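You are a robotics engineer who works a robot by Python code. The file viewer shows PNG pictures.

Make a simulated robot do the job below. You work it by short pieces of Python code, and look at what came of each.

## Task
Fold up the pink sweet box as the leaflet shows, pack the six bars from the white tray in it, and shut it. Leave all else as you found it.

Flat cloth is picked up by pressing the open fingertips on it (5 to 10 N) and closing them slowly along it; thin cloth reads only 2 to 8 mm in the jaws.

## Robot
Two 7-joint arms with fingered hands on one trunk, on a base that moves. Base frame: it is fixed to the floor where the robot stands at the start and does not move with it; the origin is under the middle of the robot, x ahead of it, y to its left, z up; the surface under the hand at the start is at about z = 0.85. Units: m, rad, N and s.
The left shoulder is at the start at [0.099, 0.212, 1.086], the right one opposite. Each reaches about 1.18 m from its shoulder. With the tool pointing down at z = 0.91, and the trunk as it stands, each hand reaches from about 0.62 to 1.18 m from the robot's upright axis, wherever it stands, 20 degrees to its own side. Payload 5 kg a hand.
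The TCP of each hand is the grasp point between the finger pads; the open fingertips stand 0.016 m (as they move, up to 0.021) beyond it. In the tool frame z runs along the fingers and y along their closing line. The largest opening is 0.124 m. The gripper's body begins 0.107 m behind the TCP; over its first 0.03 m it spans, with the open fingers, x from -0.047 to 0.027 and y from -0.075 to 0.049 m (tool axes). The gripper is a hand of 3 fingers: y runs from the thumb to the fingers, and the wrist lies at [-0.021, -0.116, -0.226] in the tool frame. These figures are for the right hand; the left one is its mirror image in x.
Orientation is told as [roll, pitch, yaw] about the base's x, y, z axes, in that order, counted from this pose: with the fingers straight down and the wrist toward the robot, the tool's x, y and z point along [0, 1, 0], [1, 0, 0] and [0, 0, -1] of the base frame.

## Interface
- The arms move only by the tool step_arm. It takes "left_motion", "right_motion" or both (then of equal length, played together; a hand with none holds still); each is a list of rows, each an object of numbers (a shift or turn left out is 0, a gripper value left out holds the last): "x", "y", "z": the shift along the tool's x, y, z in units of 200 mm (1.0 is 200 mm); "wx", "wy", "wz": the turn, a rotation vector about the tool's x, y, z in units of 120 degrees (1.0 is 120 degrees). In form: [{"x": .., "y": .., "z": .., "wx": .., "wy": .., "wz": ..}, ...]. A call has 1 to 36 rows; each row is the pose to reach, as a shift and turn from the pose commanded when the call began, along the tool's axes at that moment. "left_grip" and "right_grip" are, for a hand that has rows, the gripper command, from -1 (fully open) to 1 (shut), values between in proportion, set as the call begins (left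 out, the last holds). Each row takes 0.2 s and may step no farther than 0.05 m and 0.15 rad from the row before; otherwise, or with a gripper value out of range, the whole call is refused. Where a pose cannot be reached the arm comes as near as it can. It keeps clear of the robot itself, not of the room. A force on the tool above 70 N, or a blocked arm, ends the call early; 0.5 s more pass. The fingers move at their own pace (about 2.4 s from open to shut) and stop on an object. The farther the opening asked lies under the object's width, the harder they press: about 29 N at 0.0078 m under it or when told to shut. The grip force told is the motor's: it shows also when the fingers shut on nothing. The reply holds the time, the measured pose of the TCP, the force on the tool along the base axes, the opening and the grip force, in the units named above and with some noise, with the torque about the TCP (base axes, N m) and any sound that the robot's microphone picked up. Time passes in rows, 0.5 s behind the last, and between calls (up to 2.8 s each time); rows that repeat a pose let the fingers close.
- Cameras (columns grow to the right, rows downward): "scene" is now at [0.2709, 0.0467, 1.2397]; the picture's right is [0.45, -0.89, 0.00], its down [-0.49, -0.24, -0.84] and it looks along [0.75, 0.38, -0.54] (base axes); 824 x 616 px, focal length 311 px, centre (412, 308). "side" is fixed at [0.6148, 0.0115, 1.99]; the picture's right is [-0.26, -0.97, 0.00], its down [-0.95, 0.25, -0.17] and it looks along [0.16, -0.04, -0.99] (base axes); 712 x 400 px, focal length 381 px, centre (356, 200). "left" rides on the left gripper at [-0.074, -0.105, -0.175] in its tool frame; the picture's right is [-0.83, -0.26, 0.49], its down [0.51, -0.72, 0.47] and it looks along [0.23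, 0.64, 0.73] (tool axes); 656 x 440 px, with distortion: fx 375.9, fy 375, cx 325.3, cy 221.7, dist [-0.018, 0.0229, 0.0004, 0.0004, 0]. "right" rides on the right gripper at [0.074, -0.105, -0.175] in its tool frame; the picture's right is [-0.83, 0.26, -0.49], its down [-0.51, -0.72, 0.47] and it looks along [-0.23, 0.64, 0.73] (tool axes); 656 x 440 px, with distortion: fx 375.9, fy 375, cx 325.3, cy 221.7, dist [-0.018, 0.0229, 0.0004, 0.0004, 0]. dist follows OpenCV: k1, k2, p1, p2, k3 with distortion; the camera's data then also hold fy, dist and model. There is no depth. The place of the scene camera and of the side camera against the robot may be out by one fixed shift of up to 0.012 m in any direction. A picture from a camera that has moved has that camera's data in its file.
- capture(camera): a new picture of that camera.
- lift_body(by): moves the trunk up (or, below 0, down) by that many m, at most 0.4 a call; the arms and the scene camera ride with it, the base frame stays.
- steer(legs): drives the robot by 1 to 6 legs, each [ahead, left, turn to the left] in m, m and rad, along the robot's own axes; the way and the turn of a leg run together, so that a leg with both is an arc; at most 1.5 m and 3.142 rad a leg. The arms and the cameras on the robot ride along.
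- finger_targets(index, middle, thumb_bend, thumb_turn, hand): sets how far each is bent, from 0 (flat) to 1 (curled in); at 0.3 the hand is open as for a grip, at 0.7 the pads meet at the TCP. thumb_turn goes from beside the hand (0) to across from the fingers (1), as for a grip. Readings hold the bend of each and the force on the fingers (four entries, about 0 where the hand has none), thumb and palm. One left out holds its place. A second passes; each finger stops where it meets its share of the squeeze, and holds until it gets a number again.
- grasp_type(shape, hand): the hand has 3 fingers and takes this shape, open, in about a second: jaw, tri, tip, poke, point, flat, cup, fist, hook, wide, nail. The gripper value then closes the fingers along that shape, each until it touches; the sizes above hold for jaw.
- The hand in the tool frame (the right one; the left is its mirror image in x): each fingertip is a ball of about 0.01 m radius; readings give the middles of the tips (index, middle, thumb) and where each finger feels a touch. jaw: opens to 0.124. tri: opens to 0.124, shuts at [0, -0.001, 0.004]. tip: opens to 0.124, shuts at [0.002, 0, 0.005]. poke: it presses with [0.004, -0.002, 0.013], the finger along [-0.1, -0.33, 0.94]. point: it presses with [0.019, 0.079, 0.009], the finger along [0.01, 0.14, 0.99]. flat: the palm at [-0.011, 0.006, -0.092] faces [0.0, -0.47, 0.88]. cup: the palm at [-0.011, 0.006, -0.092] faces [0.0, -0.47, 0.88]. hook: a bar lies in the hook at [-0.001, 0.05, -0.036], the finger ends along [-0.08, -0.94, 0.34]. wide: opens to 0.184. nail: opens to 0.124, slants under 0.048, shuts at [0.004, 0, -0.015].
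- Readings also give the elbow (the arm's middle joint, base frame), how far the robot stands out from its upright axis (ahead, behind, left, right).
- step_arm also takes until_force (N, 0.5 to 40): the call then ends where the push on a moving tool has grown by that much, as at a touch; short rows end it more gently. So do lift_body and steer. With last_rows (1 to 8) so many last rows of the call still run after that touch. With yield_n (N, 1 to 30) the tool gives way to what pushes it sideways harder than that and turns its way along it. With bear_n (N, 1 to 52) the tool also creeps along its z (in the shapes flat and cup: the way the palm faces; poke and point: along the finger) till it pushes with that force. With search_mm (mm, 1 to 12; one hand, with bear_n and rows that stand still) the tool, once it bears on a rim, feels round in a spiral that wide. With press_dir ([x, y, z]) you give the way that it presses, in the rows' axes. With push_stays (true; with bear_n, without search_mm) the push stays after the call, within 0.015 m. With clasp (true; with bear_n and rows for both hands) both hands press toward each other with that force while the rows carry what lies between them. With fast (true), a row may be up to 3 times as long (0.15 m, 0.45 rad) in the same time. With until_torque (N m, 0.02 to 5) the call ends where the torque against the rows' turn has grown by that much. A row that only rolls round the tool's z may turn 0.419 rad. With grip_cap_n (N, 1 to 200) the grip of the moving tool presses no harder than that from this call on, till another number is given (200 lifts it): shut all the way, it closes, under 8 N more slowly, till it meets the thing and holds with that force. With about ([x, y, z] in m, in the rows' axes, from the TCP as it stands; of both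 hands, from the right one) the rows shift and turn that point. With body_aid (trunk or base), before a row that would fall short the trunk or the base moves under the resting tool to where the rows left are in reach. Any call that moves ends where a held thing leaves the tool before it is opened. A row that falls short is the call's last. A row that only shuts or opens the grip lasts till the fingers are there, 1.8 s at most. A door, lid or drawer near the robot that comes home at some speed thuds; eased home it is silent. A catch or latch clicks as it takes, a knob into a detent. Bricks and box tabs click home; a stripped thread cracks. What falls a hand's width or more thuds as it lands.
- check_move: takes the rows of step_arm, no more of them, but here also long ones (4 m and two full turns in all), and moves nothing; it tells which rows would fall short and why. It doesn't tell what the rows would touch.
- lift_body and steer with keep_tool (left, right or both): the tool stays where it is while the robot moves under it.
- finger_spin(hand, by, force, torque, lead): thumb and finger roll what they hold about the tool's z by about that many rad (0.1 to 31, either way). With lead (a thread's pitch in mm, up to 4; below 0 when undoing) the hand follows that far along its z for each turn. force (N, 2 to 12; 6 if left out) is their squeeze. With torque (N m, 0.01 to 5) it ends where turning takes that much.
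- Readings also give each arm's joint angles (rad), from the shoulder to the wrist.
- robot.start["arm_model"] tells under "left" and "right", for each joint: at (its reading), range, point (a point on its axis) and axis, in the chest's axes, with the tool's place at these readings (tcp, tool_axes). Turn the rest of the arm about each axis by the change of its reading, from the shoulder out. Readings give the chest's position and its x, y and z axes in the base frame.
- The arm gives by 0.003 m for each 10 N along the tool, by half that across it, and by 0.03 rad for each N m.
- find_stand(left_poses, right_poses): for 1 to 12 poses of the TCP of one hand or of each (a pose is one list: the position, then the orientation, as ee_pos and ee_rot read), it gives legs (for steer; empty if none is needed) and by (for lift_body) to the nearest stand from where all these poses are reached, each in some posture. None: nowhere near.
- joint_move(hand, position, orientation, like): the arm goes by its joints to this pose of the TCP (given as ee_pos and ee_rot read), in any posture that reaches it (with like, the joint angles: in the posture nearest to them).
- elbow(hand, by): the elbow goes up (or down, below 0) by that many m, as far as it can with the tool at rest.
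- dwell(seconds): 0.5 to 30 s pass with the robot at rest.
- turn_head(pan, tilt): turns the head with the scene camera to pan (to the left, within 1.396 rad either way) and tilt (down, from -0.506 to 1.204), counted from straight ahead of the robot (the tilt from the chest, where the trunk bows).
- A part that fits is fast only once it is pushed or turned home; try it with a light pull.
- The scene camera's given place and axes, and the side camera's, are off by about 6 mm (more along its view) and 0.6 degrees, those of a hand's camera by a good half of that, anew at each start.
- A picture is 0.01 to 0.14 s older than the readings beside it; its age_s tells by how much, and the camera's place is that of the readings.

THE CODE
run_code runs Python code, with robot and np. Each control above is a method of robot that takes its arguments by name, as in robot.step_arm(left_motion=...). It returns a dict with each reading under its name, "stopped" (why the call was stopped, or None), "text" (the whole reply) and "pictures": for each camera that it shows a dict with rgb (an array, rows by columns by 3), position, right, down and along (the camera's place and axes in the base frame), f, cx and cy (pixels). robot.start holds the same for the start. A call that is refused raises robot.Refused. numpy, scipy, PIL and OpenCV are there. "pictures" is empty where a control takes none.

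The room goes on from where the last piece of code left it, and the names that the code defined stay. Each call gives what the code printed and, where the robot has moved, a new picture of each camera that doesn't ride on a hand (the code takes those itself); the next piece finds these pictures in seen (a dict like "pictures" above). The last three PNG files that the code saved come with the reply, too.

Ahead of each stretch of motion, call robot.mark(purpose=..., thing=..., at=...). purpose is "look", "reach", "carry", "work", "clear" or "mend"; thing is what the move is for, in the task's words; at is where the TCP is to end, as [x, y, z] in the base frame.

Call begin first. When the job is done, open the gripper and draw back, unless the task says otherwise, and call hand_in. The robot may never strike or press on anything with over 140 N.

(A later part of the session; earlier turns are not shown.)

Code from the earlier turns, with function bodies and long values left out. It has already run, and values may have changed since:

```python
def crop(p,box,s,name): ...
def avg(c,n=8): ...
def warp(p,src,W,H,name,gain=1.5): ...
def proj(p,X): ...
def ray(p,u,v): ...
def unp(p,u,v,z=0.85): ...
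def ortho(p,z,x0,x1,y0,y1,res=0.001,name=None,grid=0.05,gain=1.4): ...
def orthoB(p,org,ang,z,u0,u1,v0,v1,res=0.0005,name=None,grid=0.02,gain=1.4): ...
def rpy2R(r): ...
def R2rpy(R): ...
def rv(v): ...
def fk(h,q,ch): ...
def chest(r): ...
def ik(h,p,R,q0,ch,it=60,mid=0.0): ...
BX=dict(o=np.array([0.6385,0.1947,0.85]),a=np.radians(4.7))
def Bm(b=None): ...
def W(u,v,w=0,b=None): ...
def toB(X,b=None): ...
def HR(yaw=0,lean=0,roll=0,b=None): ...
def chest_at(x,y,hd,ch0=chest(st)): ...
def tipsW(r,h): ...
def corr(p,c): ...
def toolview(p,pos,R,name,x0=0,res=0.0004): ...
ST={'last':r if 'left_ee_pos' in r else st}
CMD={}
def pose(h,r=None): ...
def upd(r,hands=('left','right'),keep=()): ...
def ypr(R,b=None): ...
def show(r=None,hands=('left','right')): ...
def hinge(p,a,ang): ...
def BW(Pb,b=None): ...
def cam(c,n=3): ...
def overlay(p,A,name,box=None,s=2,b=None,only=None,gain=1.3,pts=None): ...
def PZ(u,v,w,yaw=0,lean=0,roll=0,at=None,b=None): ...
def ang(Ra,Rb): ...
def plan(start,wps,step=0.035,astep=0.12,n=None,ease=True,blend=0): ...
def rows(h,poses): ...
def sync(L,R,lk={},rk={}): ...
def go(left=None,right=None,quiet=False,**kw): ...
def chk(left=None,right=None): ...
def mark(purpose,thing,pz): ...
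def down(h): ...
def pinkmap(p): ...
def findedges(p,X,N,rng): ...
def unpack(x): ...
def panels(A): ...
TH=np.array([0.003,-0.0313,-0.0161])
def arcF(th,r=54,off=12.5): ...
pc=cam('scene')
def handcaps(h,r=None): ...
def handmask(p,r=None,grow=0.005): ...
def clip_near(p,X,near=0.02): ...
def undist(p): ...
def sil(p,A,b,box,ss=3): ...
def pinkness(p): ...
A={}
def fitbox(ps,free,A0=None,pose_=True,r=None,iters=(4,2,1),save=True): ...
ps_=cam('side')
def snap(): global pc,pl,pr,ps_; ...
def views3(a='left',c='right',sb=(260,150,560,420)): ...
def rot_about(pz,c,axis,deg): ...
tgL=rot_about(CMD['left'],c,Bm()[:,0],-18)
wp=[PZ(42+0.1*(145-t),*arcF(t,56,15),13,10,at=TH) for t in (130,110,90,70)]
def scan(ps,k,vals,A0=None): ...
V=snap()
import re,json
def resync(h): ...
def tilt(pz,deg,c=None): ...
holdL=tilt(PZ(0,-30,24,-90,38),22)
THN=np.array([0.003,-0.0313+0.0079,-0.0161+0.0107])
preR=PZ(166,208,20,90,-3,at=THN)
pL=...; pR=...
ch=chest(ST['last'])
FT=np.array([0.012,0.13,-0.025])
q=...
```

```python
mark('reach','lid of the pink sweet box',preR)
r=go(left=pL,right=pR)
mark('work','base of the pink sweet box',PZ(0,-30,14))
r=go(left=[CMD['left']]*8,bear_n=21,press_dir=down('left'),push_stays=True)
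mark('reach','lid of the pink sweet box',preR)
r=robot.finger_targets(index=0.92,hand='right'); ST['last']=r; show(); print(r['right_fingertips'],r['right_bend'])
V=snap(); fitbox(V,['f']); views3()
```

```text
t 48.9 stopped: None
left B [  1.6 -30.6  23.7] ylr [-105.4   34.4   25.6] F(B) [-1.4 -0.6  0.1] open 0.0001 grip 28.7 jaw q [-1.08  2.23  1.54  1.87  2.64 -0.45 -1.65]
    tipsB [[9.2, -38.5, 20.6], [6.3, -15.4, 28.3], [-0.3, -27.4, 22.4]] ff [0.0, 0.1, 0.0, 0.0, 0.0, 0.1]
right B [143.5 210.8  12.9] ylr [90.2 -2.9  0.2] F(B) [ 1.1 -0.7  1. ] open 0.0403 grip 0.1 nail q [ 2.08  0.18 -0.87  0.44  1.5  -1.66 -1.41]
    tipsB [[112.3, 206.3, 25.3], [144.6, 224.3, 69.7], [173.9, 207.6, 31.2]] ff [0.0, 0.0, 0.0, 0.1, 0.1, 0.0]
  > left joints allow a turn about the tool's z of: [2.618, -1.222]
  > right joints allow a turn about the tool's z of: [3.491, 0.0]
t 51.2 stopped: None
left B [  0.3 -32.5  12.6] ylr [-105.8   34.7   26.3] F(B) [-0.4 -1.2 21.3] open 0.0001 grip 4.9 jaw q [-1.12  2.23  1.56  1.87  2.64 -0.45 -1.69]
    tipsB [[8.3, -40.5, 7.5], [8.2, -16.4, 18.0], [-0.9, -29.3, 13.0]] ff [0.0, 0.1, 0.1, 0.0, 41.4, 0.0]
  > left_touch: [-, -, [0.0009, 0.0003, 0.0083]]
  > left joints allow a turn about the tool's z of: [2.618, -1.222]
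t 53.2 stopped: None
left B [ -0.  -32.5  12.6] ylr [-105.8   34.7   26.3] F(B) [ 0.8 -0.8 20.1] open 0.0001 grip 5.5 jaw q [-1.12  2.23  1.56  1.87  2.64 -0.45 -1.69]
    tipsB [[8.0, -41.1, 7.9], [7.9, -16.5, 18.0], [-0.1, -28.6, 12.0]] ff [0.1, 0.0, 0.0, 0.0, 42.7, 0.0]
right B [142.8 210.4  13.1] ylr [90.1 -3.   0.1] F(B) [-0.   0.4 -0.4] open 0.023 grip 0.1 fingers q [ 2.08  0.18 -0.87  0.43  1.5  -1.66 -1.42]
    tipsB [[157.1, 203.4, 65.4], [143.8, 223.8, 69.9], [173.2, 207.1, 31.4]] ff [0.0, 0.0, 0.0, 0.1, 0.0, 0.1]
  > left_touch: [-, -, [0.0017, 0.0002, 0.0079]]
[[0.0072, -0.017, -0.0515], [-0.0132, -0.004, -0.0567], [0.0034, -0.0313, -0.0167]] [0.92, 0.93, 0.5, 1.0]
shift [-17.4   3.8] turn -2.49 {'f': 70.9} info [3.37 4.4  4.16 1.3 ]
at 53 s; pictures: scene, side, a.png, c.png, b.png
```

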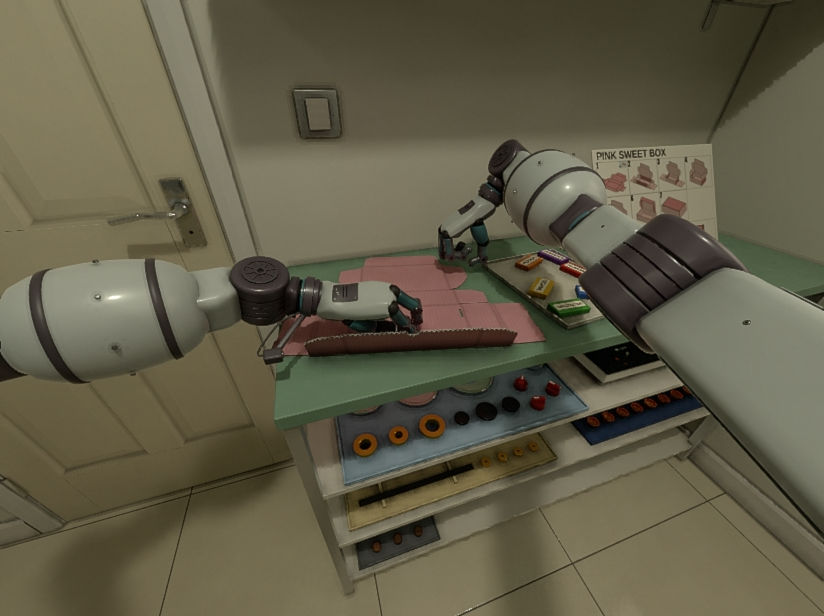

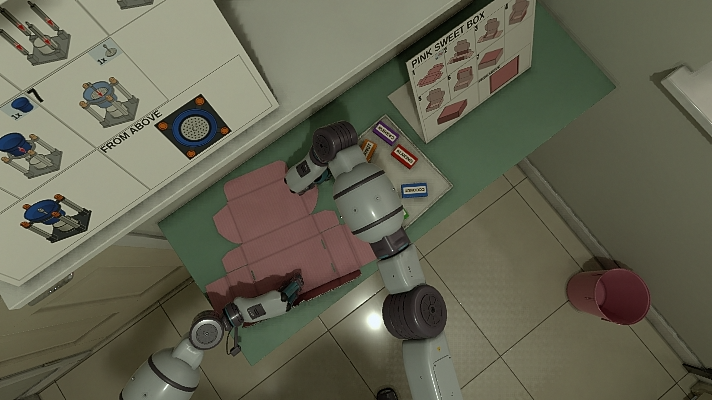

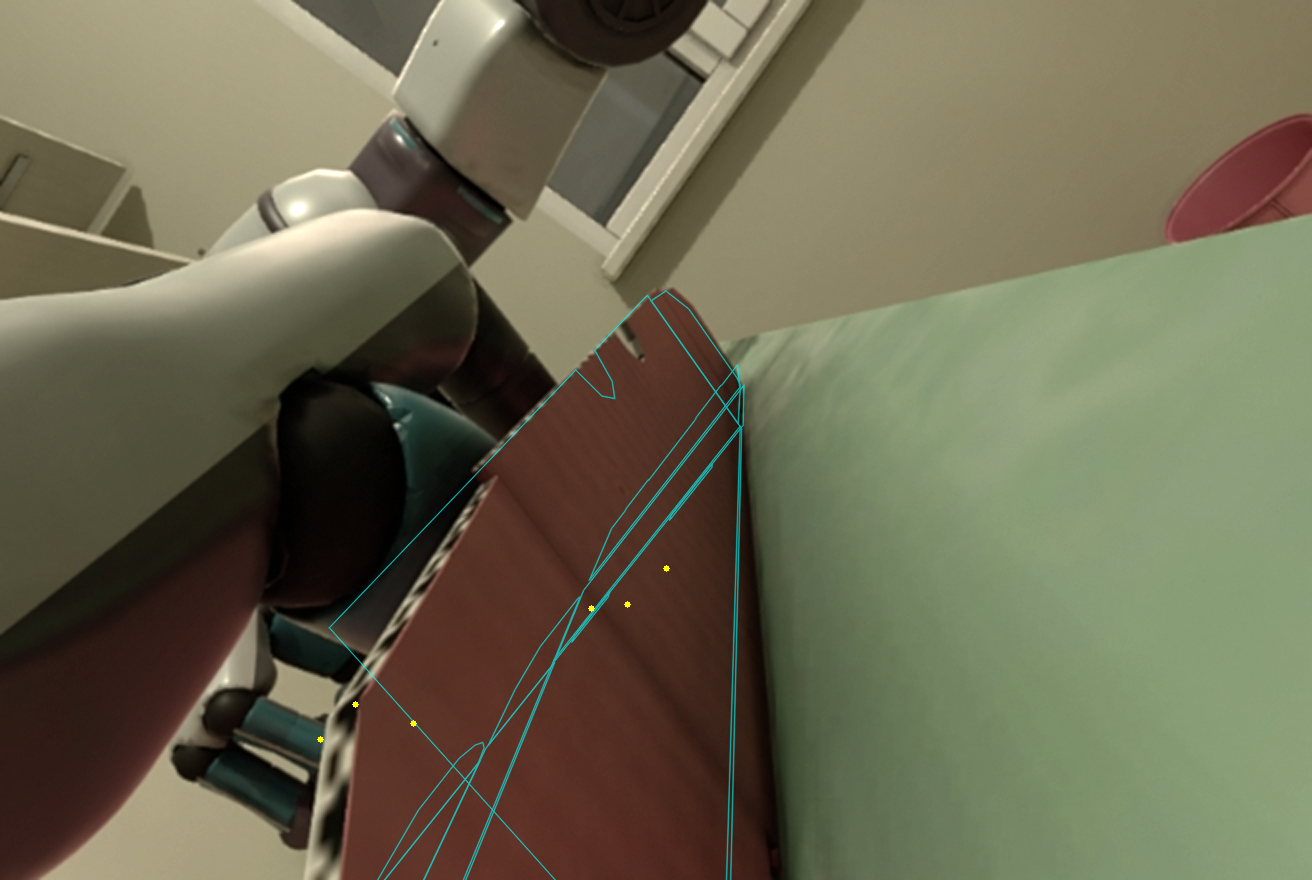

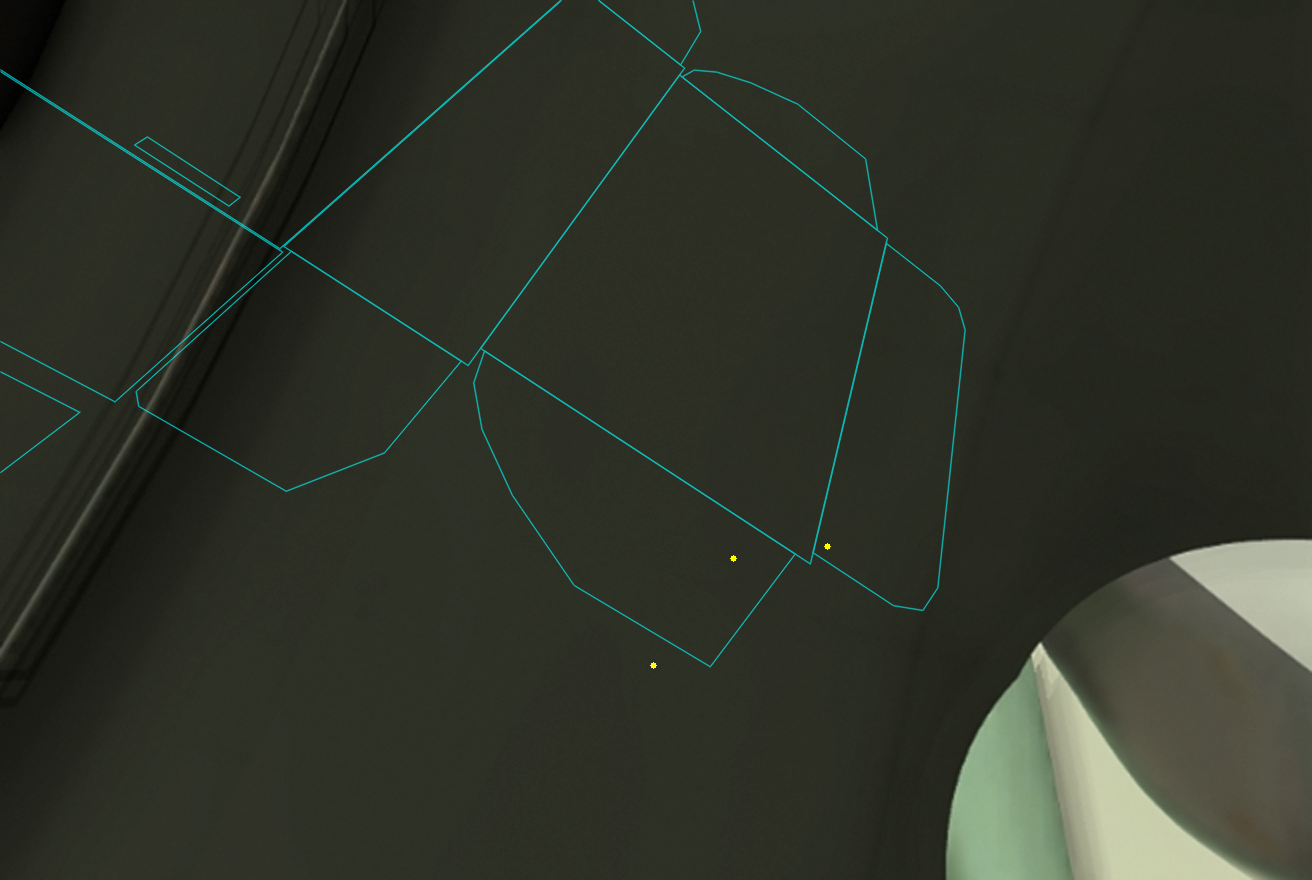

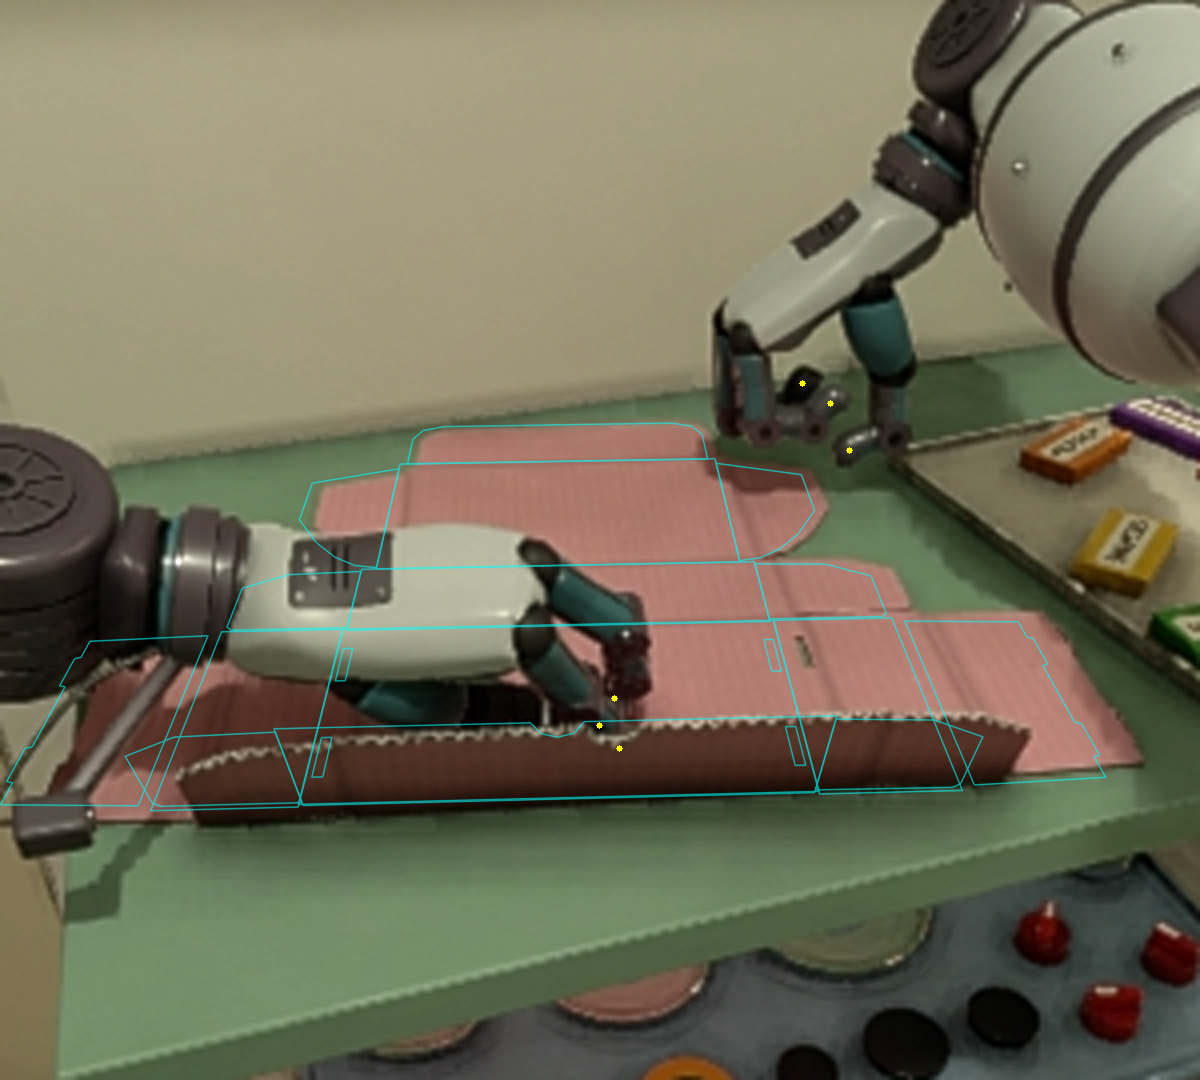

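```python
BX['a']+=np.radians(2.49); BX['o']=BX['o']-Bm()@np.array([-17.4,3.8,0])/1000
print(BX); fitbox([pc,ps_],['f'],{'f':71}); show()
T=np.vstack([tipsW(ST['last'],'left'),tipsW(ST['last'],'right')])
overlay(pc,A,'b.png',box=(400,220,530,320),s=9,pts=T); overlay(ps_,A,'c.png',box=(170,120,420,360),s=4,pts=T)
```

```text
{'o': array([0.64 , 0.197, 0.854]), 'a': np.float64(0.15587623903743292)}
shift [ 2.6 -0.5] turn 0.08 {'f': 72.7} info [1.03 1.5  1.3  0.79]
t 53.2 stopped: None
left B [ -2.7 -32.1  12.6] ylr [-105.9   34.7   26.3] F(B) [ 0.8 -0.8 20.1] open 0.0001 grip 5.5 jaw q [-1.12  2.23  1.56  1.87  2.64 -0.45 -1.69]
    tipsB [[5.3, -40.7, 7.9], [5.2, -16.0, 18.0], [-2.8, -28.2, 12.0]] ff [0.1, 0.0, 0.0, 0.0, 42.7, 0.0]
right B [140.4 210.7  13.1] ylr [90.  -3.   0.1] F(B) [-0.   0.4 -0.4] open 0.023 grip 0.1 fingers q [ 2.08  0.18 -0.87  0.43  1.5  -1.66 -1.42]
    tipsB [[154.7, 203.6, 65.4], [141.5, 224.0, 69.9], [170.8, 207.3, 31.4]] ff [0.0, 0.0, 0.0, 0.1, 0.0, 0.1]
  > left_touch: [-, -, [0.0017, 0.0002, 0.0079]]
at 53 s; pictures: b.png, c.png
```

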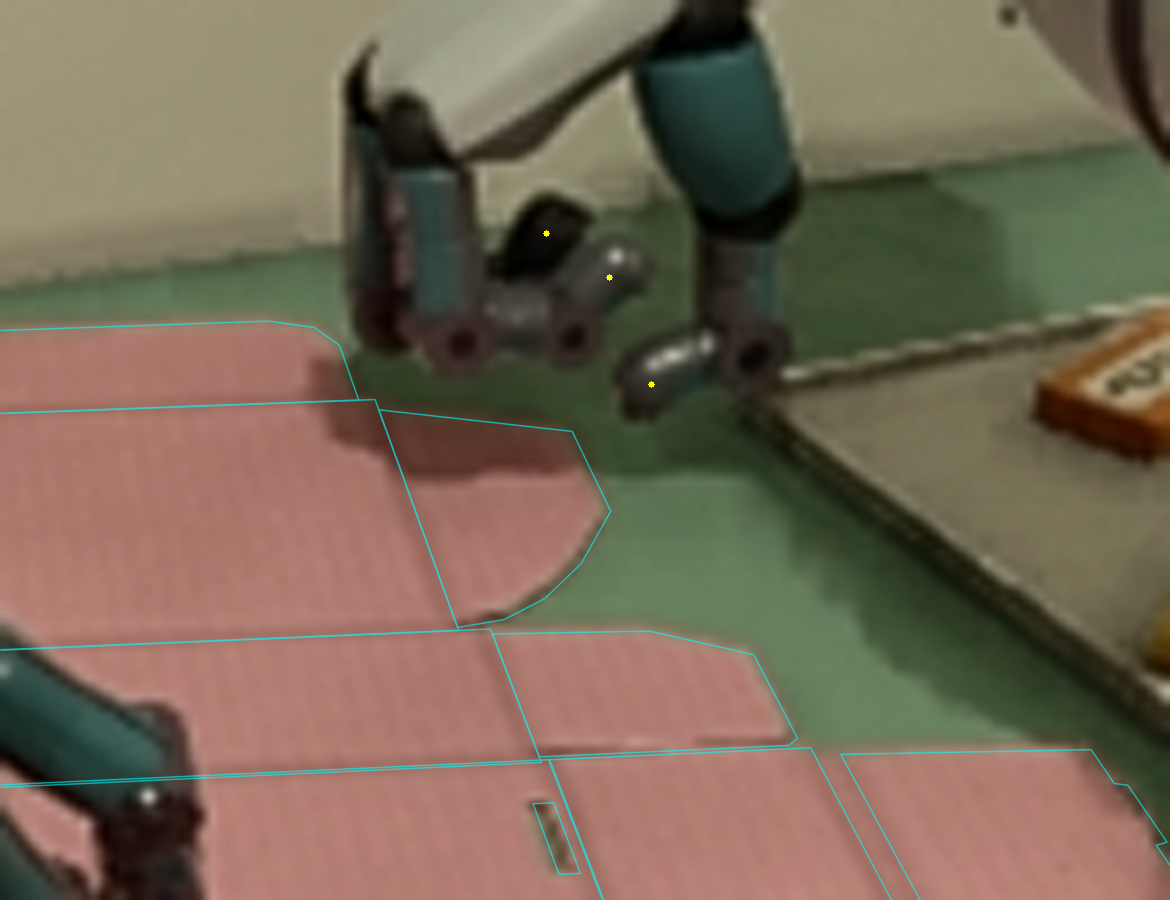

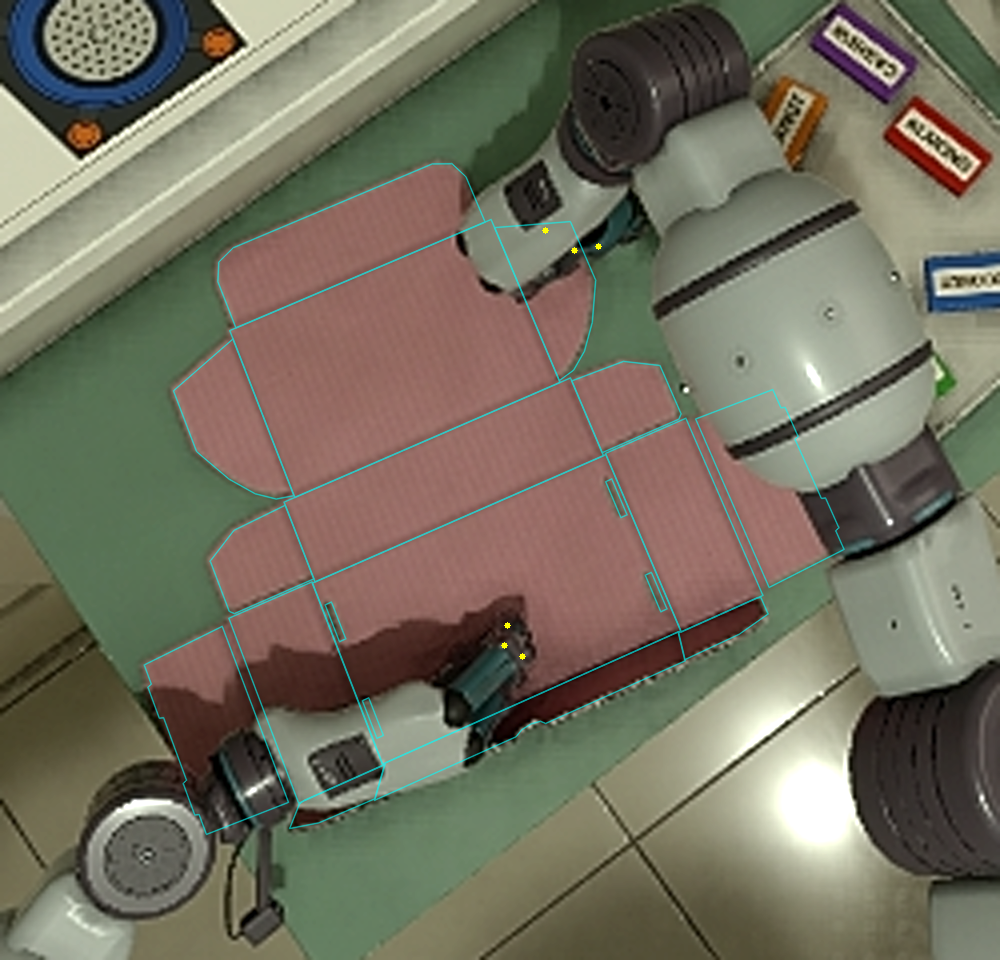

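```python
THN=np.array([0.0034,-0.0313+0.0079,-0.0165+0.0107])
def lip(h='right',at=None):
    p,R=pose(h); return toB(p+R@(THN if at is None else at)).round(1)
mark('work','lid of the pink sweet box',PZ(155.5,210,0,90,-3,at=THN))
r=go(right=plan(CMD['right'],[PZ(166,210,8,90,-3,at=THN),PZ(166,210,-4,90,-3,at=THN)],step=0.004,ease=False),until_force=2); print('lip',lip())
p0,Rr_=CMD['right']; eu=Bm()[:,0]; d=(lip()[0]-155.5)/1000
r=go(right=[(p0,Rr_)]+[(p0-eu*d*k/5,Rr_) for k in range(1,6)]+[(p0-eu*d,Rr_)]*2,bear_n=2.5,press_dir=down('right')); print('lip',lip(),r['right_fingertips'])
pc=cam('scene',6); overlay(pc,A,'b.png',box=(400,220,530,320),s=9)
```

```text
t 55.5 stopped: stopped in row 7 (right hand): the force on the tool changed by as much as was asked; the commanded pose now lies on the row's line, as far along as the tool got
right B [142.5 213.5 -11. ] ylr [90.  -3.   0.1] F(B) [0.5 0.6 2.2] open 0.0221 grip 0.9 fingers q [ 2.07  0.16 -0.87  0.39  1.48 -1.63 -1.46]
    tipsB [[157.6, 206.4, 41.6], [143.6, 226.8, 45.8], [172.9, 210.1, 7.3]] ff [0.0, 0.1, 0.0, 0.0, 1.3, 0.1]
  > left_touch: [-, -, [0.0019, 0.0003, 0.0085]]
  > right_touch: [-, -, [-0.0018, -0.022, -0.006]]
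  > right joints allow a turn about the tool's z of: [3.491, 0.0]
  > stopped in row 7 (right hand): the force on the tool changed by as much as was asked; the commanded pose now lies on the row's line, as far along as the tool got
lip [165.6 210.1  -4. ]
t 57.4 stopped: None
right B [133.1 212.5 -10.8] ylr [89.9 -3.1  0.2] F(B) [4.  0.7 4.7] open 0.0226 grip 2.9 fingers q [ 2.06  0.16 -0.87  0.41  1.48 -1.63 -1.44]
    tipsB [[148.1, 205.4, 41.8], [134.1, 225.8, 46.0], [163.9, 209.9, 7.6]] ff [0.0, 0.0, 0.0, 0.1, 5.9, 0.1]
  > left_touch: [-, -, [0.0022, 0.0001, 0.0085]]
  > right_touch: [-, -, [-0.0033, -0.0229, -0.006]]
  > right joints allow a turn about the tool's z of: [3.316, 0.0]
lip [156.2 209.1  -3.7] [[0.0072, -0.0178, -0.0517], [-0.0132, -0.004, -0.0567], [0.0026, -0.0317, -0.0167]]
at 57 s; pictures: scene, side, b.png
```

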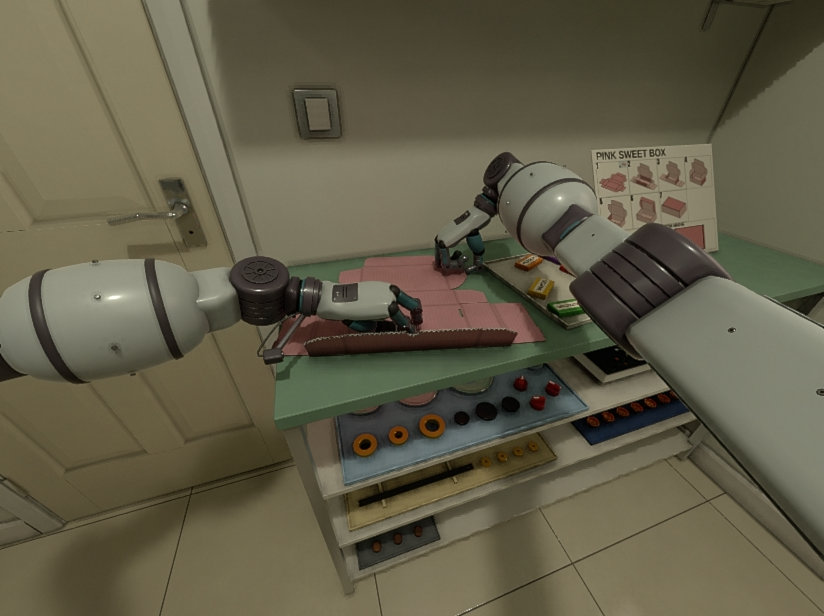

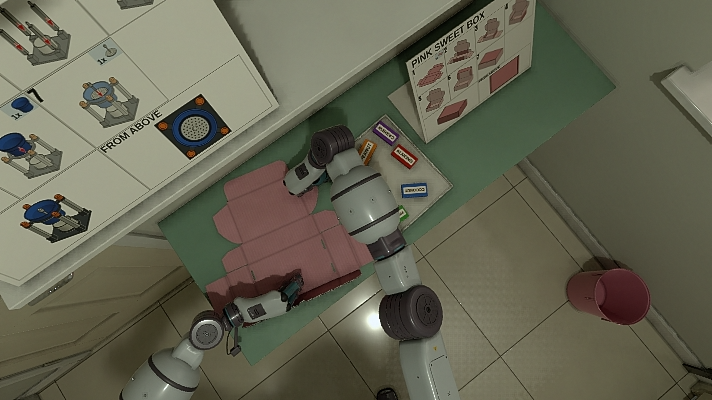

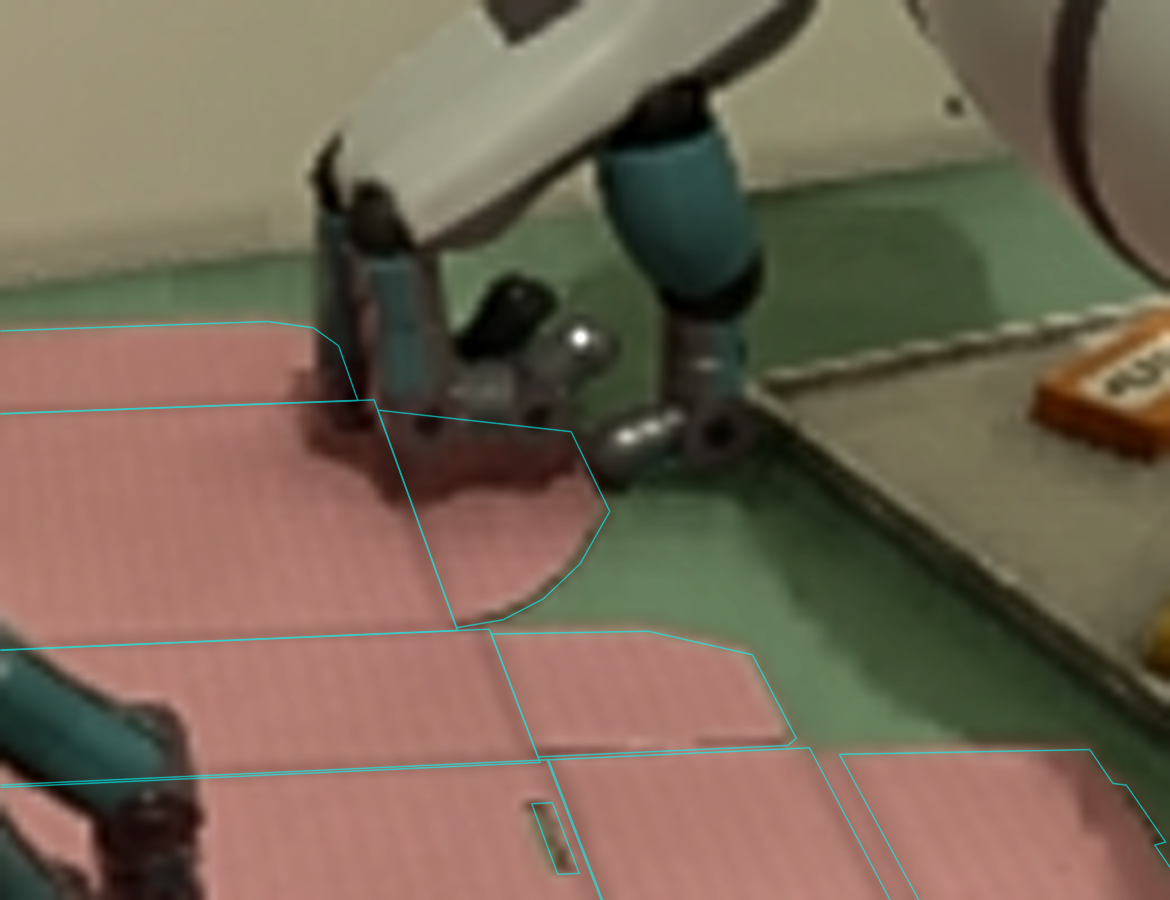

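```python
l0=lip()
wp=[PZ(104.9+(l0[0]-104.9)*np.cos(np.radians(t))-0.3,l0[1],-1+(l0[0]-104.9)*np.sin(np.radians(t)),90,-3,at=THN) for t in range(0,46,5)]
mark('work','lid of the pink sweet box',wp[-1])
r=go(right=plan(CMD['right'],wp,step=0.004)); print('lip',lip(),r['right_fingertips'])
pc=cam('scene',6); overlay(pc,{**A,'dR':48},'b.png',box=(400,220,530,320),s=9)
```

```text
t 60.5 stopped: None
right B [117.8 211.5  26.4] ylr [90.  -2.9  0.2] F(B) [ 0.8  0.6 -0.4] open 0.0234 grip 0.1 fingers q [ 2.1   0.15 -0.85  0.43  1.47 -1.66 -1.39]
    tipsB [[132.9, 204.4, 79.0], [118.9, 224.8, 83.2], [147.3, 208.3, 44.0]] ff [0.0, 0.1, 0.0, 0.0, 0.0, 0.0]
  > left_touch: [-, -, [0.0025, 0.0003, 0.009]]
  > right joints allow a turn about the tool's z of: [3.316, 0.0]
lip [140.9 208.1  33.4] [[0.0072, -0.0178, -0.0517], [-0.0132, -0.004, -0.0567], [0.0032, -0.0304, -0.0161]]
at 61 s; pictures: scene, side, b.png
```

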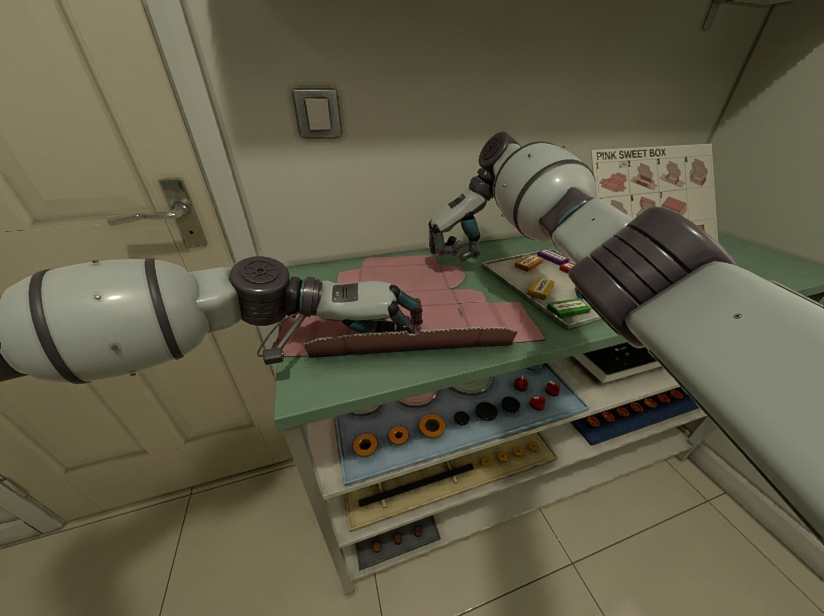

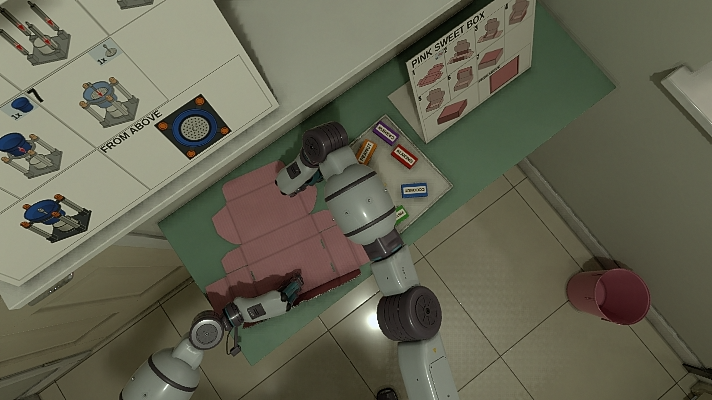

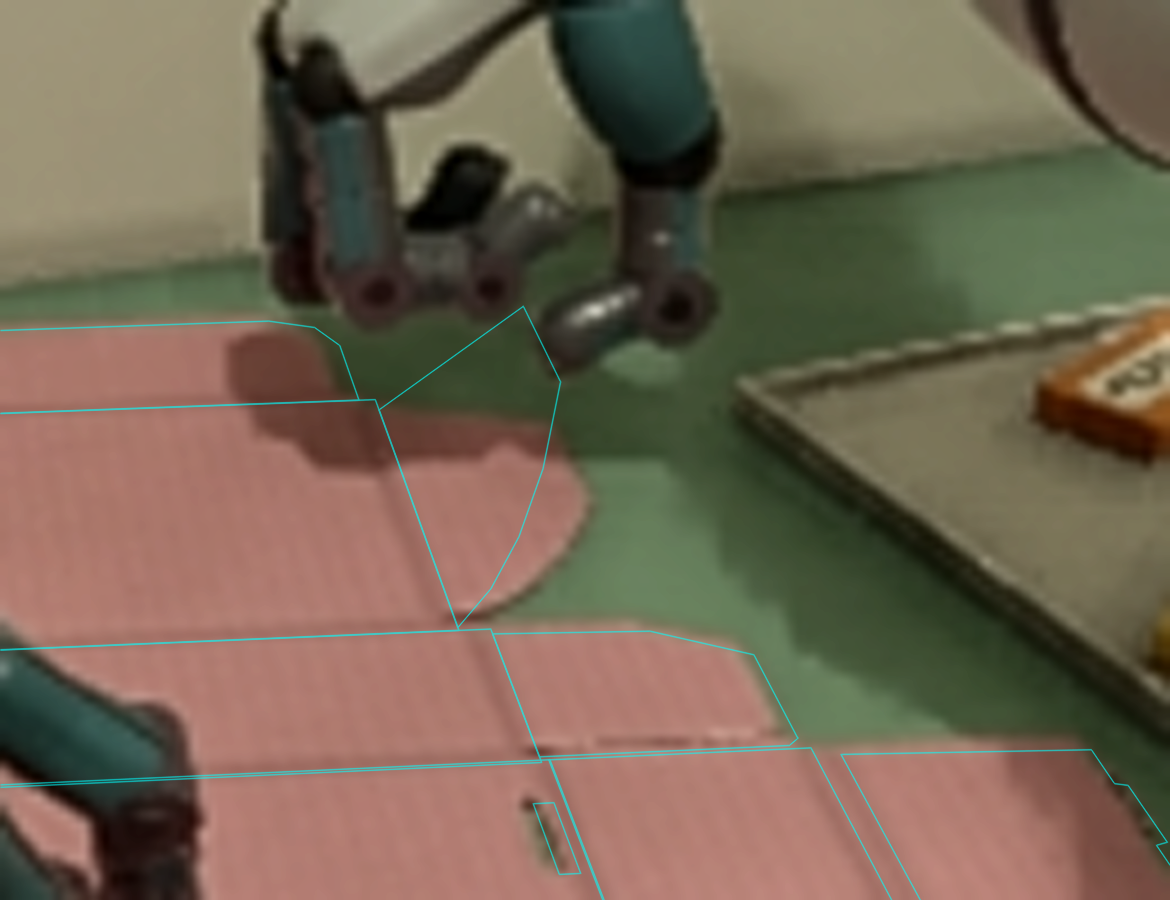

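```python
ps_=cam('side',6); fitbox([pc,ps_],['f','dR']); show()
overlay(pc,A,'b.png',box=(400,220,530,320),s=9); overlay(ps_,A,'c.png',box=(170,120,420,360),s=4)
pr=cam('right'); overlay(pr,A,'a.png')
for nm,X in dict(t1=[0.417,0.369],t2=[0.885,0.556],t3=[0.666,-0.26]).items(): print(nm,toB(X+[0.8536]).round())
```

```text
shift [-1.   0.2] turn 0.57 {'f': 72.9, 'dR': 21.2} info [0.97 1.29 1.26 0.58 0.11]
t 60.5 stopped: None
left B [ -3.  -30.8  12. ] ylr [-106.3   34.7   26.3] F(B) [-1.9  0.1 20.3] open 0.0001 grip 4.5 jaw q [-1.12  2.23  1.56  1.87  2.64 -0.45 -1.69]
    tipsB [[4.9, -39.4, 7.3], [5.0, -14.8, 17.4], [-4.2, -27.1, 13.0]] ff [0.1, 0.0, 0.0, 0.0, 40.0, 0.1]
right B [120.9 210.1  26.4] ylr [89.4 -2.9  0.2] F(B) [ 0.8  0.6 -0.4] open 0.0234 grip 0.1 fingers q [ 2.1   0.15 -0.85  0.43  1.47 -1.66 -1.39]
    tipsB [[136.0, 202.9, 79.0], [122.1, 223.4, 83.2], [150.4, 206.6, 44.0]] ff [0.0, 0.1, 0.0, 0.0, 0.0, 0.0]
  > left_touch: [-, -, [0.0025, 0.0003, 0.009]]
  > right joints allow a turn about the tool's z of: [3.316, 0.0]
t1 [-208. -191.    0.]
t2 [-315.  301.    0.]
t3 [454. -50.   0.]
at 61 s; pictures: b.png, c.png, a.png
```

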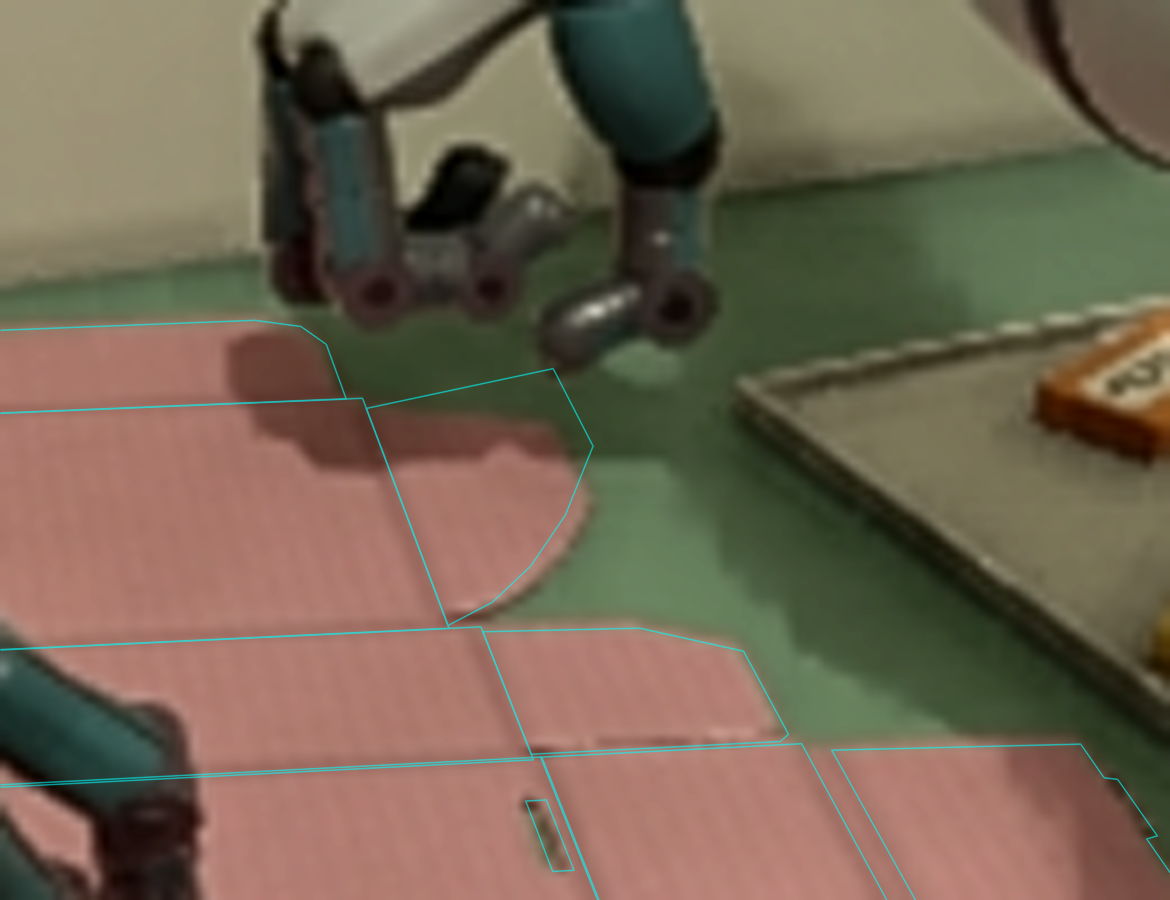

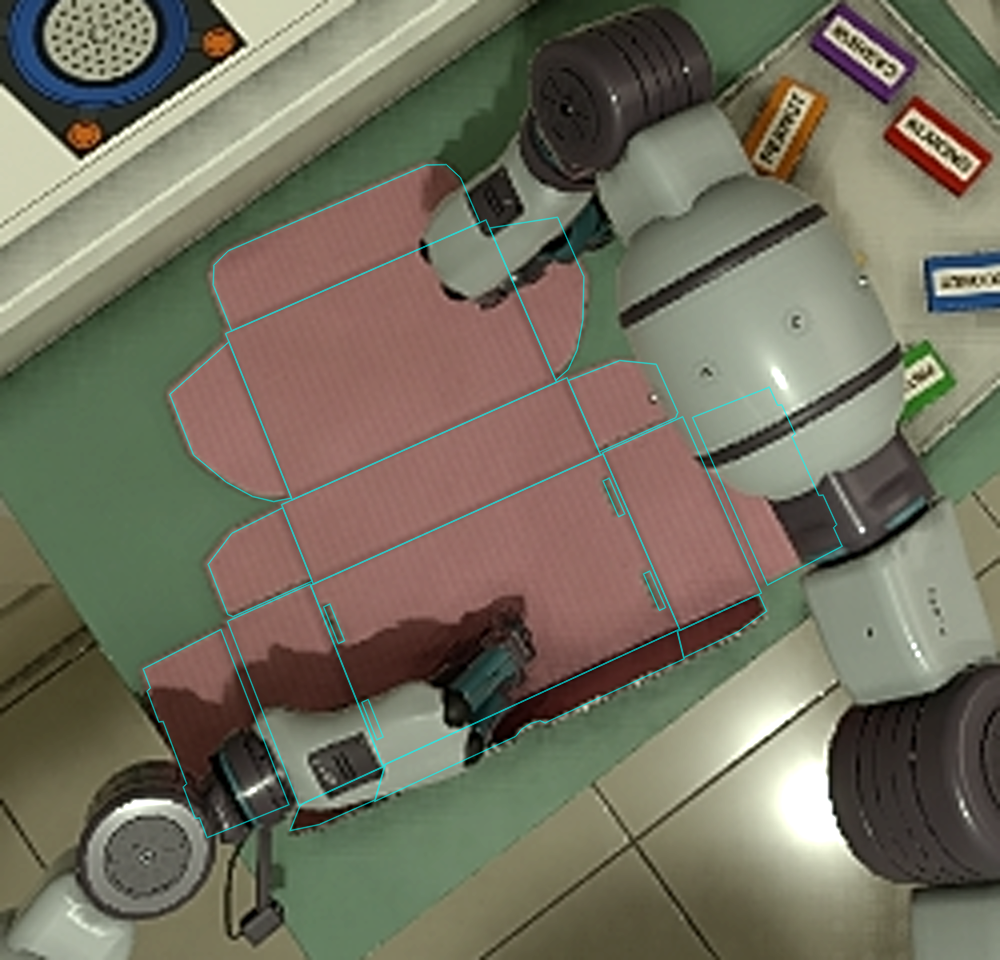

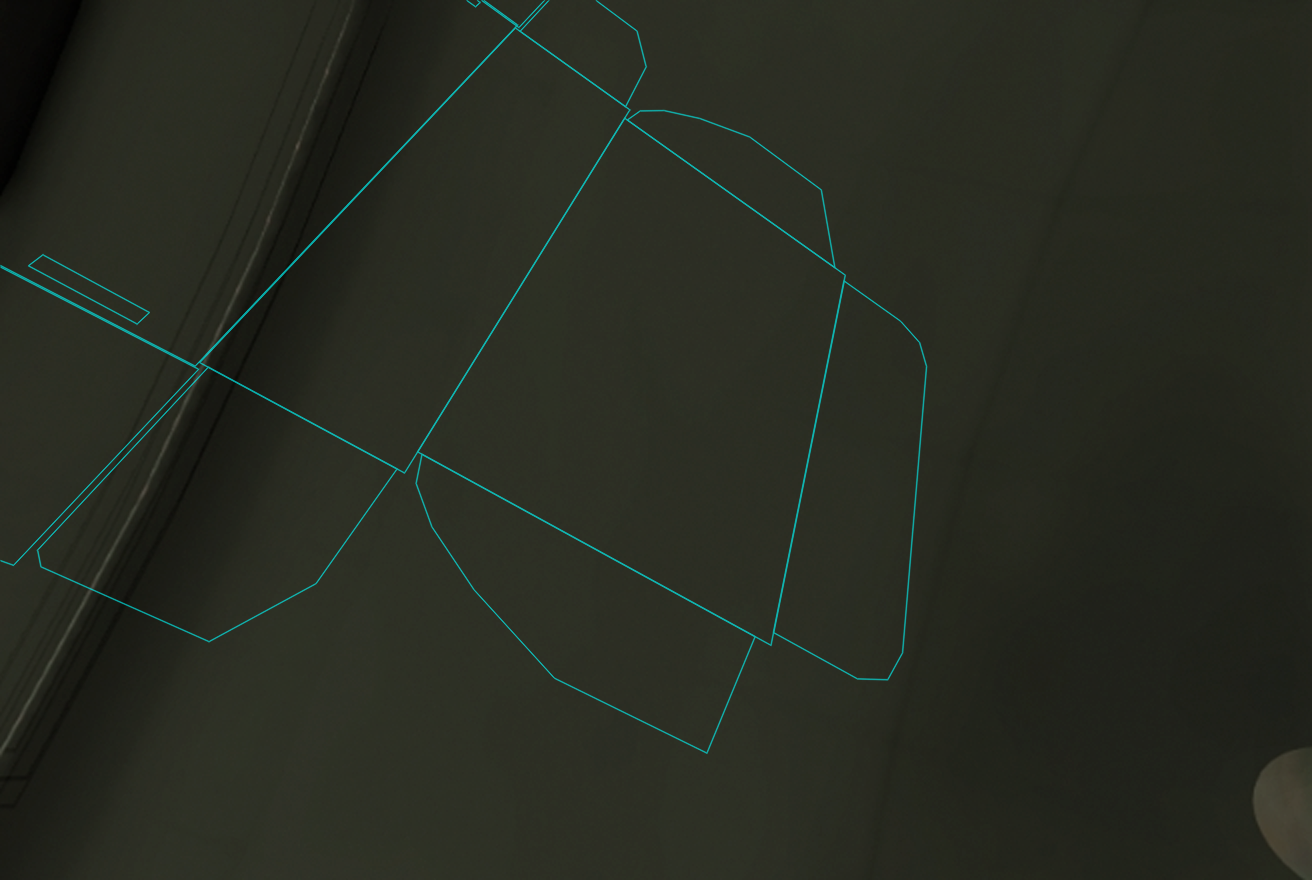

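```python
A['dR']=0; fitbox([pc,ps_],['f'],iters=(2,1))
CMD['left']=pose('left')
mark('mend','base of the pink sweet box',CMD['left'])
r=go(left=[CMD['left']]*4,bear_n=33,press_dir=down('left'),push_stays=True)
mark('mend','lid of the pink sweet box',PZ(158,204,-3,90,2,at=THN))
r=go(right=plan(CMD['right'],[PZ(160,205,22,90,0,at=THN),PZ(164,204,8,90,2,at=THN),PZ(164,204,-2.8,90,2,at=THN)],step=0.008)); print('lip',lip())
```

```text
shift [-0.2  0.4] turn 0.13 {'f': 72.2} info [0.98 1.19 1.19 0.72]
t 61.5 stopped: None
left B [ -3.4 -31.1  10.7] ylr [-106.6   34.9   26.7] F(B) [-3.  1. 32.] open 0.0001 grip 5.0 jaw q [-1.13  2.23  1.57  1.86  2.65 -0.45 -1.7 ]
    tipsB [[4.6, -39.7, 6.0], [4.7, -15.1, 16.2], [-2.5, -27.8, 12.3]] ff [0.1, 0.0, 0.1, 0.1, 48.3, 0.1]
  > left_touch: [-, -, [0.0016, 0.0002, 0.0075]]
  > left joints allow a turn about the tool's z of: [2.618, -1.222]
t 64.0 stopped: None
right B [142.  208.3  -8.9] ylr [90.   1.9 -0.2] F(B) [-0.3 -0.9  1.4] open 0.023 grip 0.7 fingers q [ 2.05  0.17 -0.8   0.38  1.5  -1.64 -1.48]
    tipsB [[161.5, 200.9, 42.1], [147.9, 221.3, 47.7], [172.8, 205.1, 6.8]] ff [0.0, 0.1, 0.0, 0.0, 1.8, 0.1]
  > left_touch: [-, -, [0.002, -0.0001, 0.0076]]
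  > right_touch: [-, -, [0.0028, -0.0306, -0.006]]
  > right joints allow a turn about the tool's z of: [3.491, 0.0]
lip [165.6 204.9  -3.9]
at 64 s; pictures: scene, side
```

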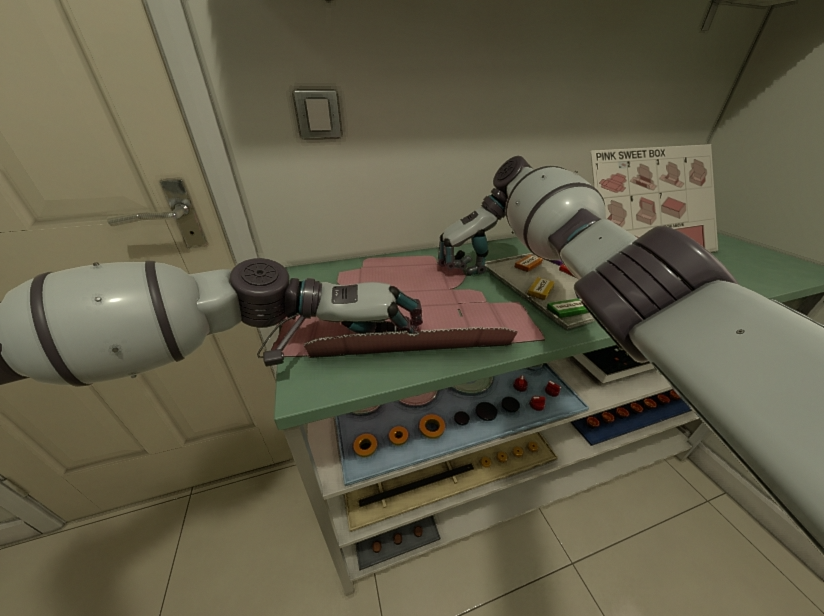

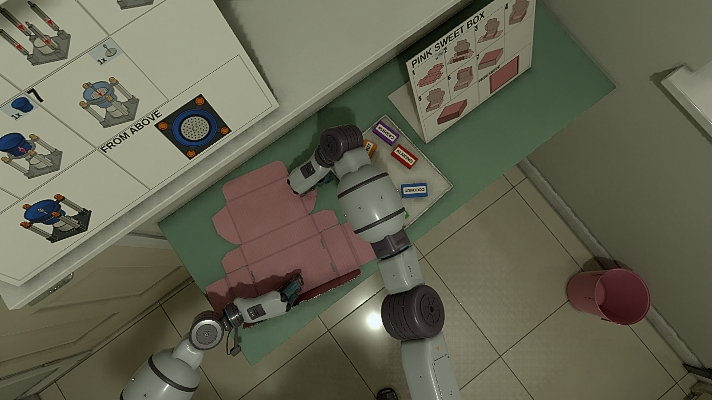

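```python
def rel(h,du=0,dv=0,dw=0,base=None):
    p,R=base or CMD[h]; return p+Bm()@np.array([du,dv,dw])/1000,R
mark('mend','lid of the pink sweet box',rel('right',-10,0,1))
r=go(right=[rel('right',-1.2*k,0,0.9) for k in range(1,11)],until_force=3.2); print('lip',lip(),r['right_fingertips'])
r=robot.dwell(seconds=0.5); ST['last']=r; show()
```

```text
t 66.3 stopped: stopped in row 9 (right hand): the force on the tool changed by as much as was asked; the commanded pose now lies on the row's line, as far along as the tool got
right B [133.8 207.4  -9. ] ylr [90.1  2.  -0.2] F(B) [1.6 1.4 0.9] open 0.0236 grip 1.0 fingers q [ 2.05  0.16 -0.8   0.4   1.5  -1.64 -1.47]
    tipsB [[153.4, 200.0, 42.0], [139.8, 220.4, 47.6], [166.9, 205.1, 6.1]] ff [0.0, 0.0, 0.1, 0.0, 2.9, 0.0]
  > left_touch: [-, -, [0.0018, -0.0003, 0.0083]]
  > right_touch: [-, -, [-0.0009, -0.0266, -0.0044]]
  > right joints allow a turn about the tool's z of: [3.491, 0.0]
  > stopped in row 9 (right hand): the force on the tool changed by as much as was asked; the commanded pose now lies on the row's line, as far along as the tool got
lip [157.4 204.   -4. ] [[0.0072, -0.0178, -0.0517], [-0.0132, -0.004, -0.0567], [0.0023, -0.0325, -0.0162]]
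t 66.8 stopped: None
left B [ -3.4 -30.7  10.8] ylr [-106.5   35.    26.6] F(B) [-1.8  1.9 32.7] open 0.0001 grip 5.6 jaw q [-1.13  2.23  1.57  1.86  2.65 -0.45 -1.7 ]
    tipsB [[4.6, -39.3, 6.1], [5.0, -15.8, 15.8], [-2.6, -27.4, 12.4]] ff [0.0, 0.1, 0.0, 0.0, 40.9, 0.0]
right B [133.8 207.4  -9. ] ylr [90.1  2.  -0.1] F(B) [1.7 0.8 1.7] open 0.0236 grip 1.7 fingers q [ 2.05  0.16 -0.8   0.4   1.5  -1.64 -1.47]
    tipsB [[153.4, 200.2, 42.0], [139.8, 220.5, 47.6], [166.9, 205.1, 6.1]] ff [0.1, 0.1, 0.0, 0.0, 3.1, 0.0]
  > left_touch: [-, -, [0.0022, -0.0001, 0.0072]]
  > right_touch: [-, -, [-0.0011, -0.0265, -0.0054]]
at 67 s; pictures: scene, side
```

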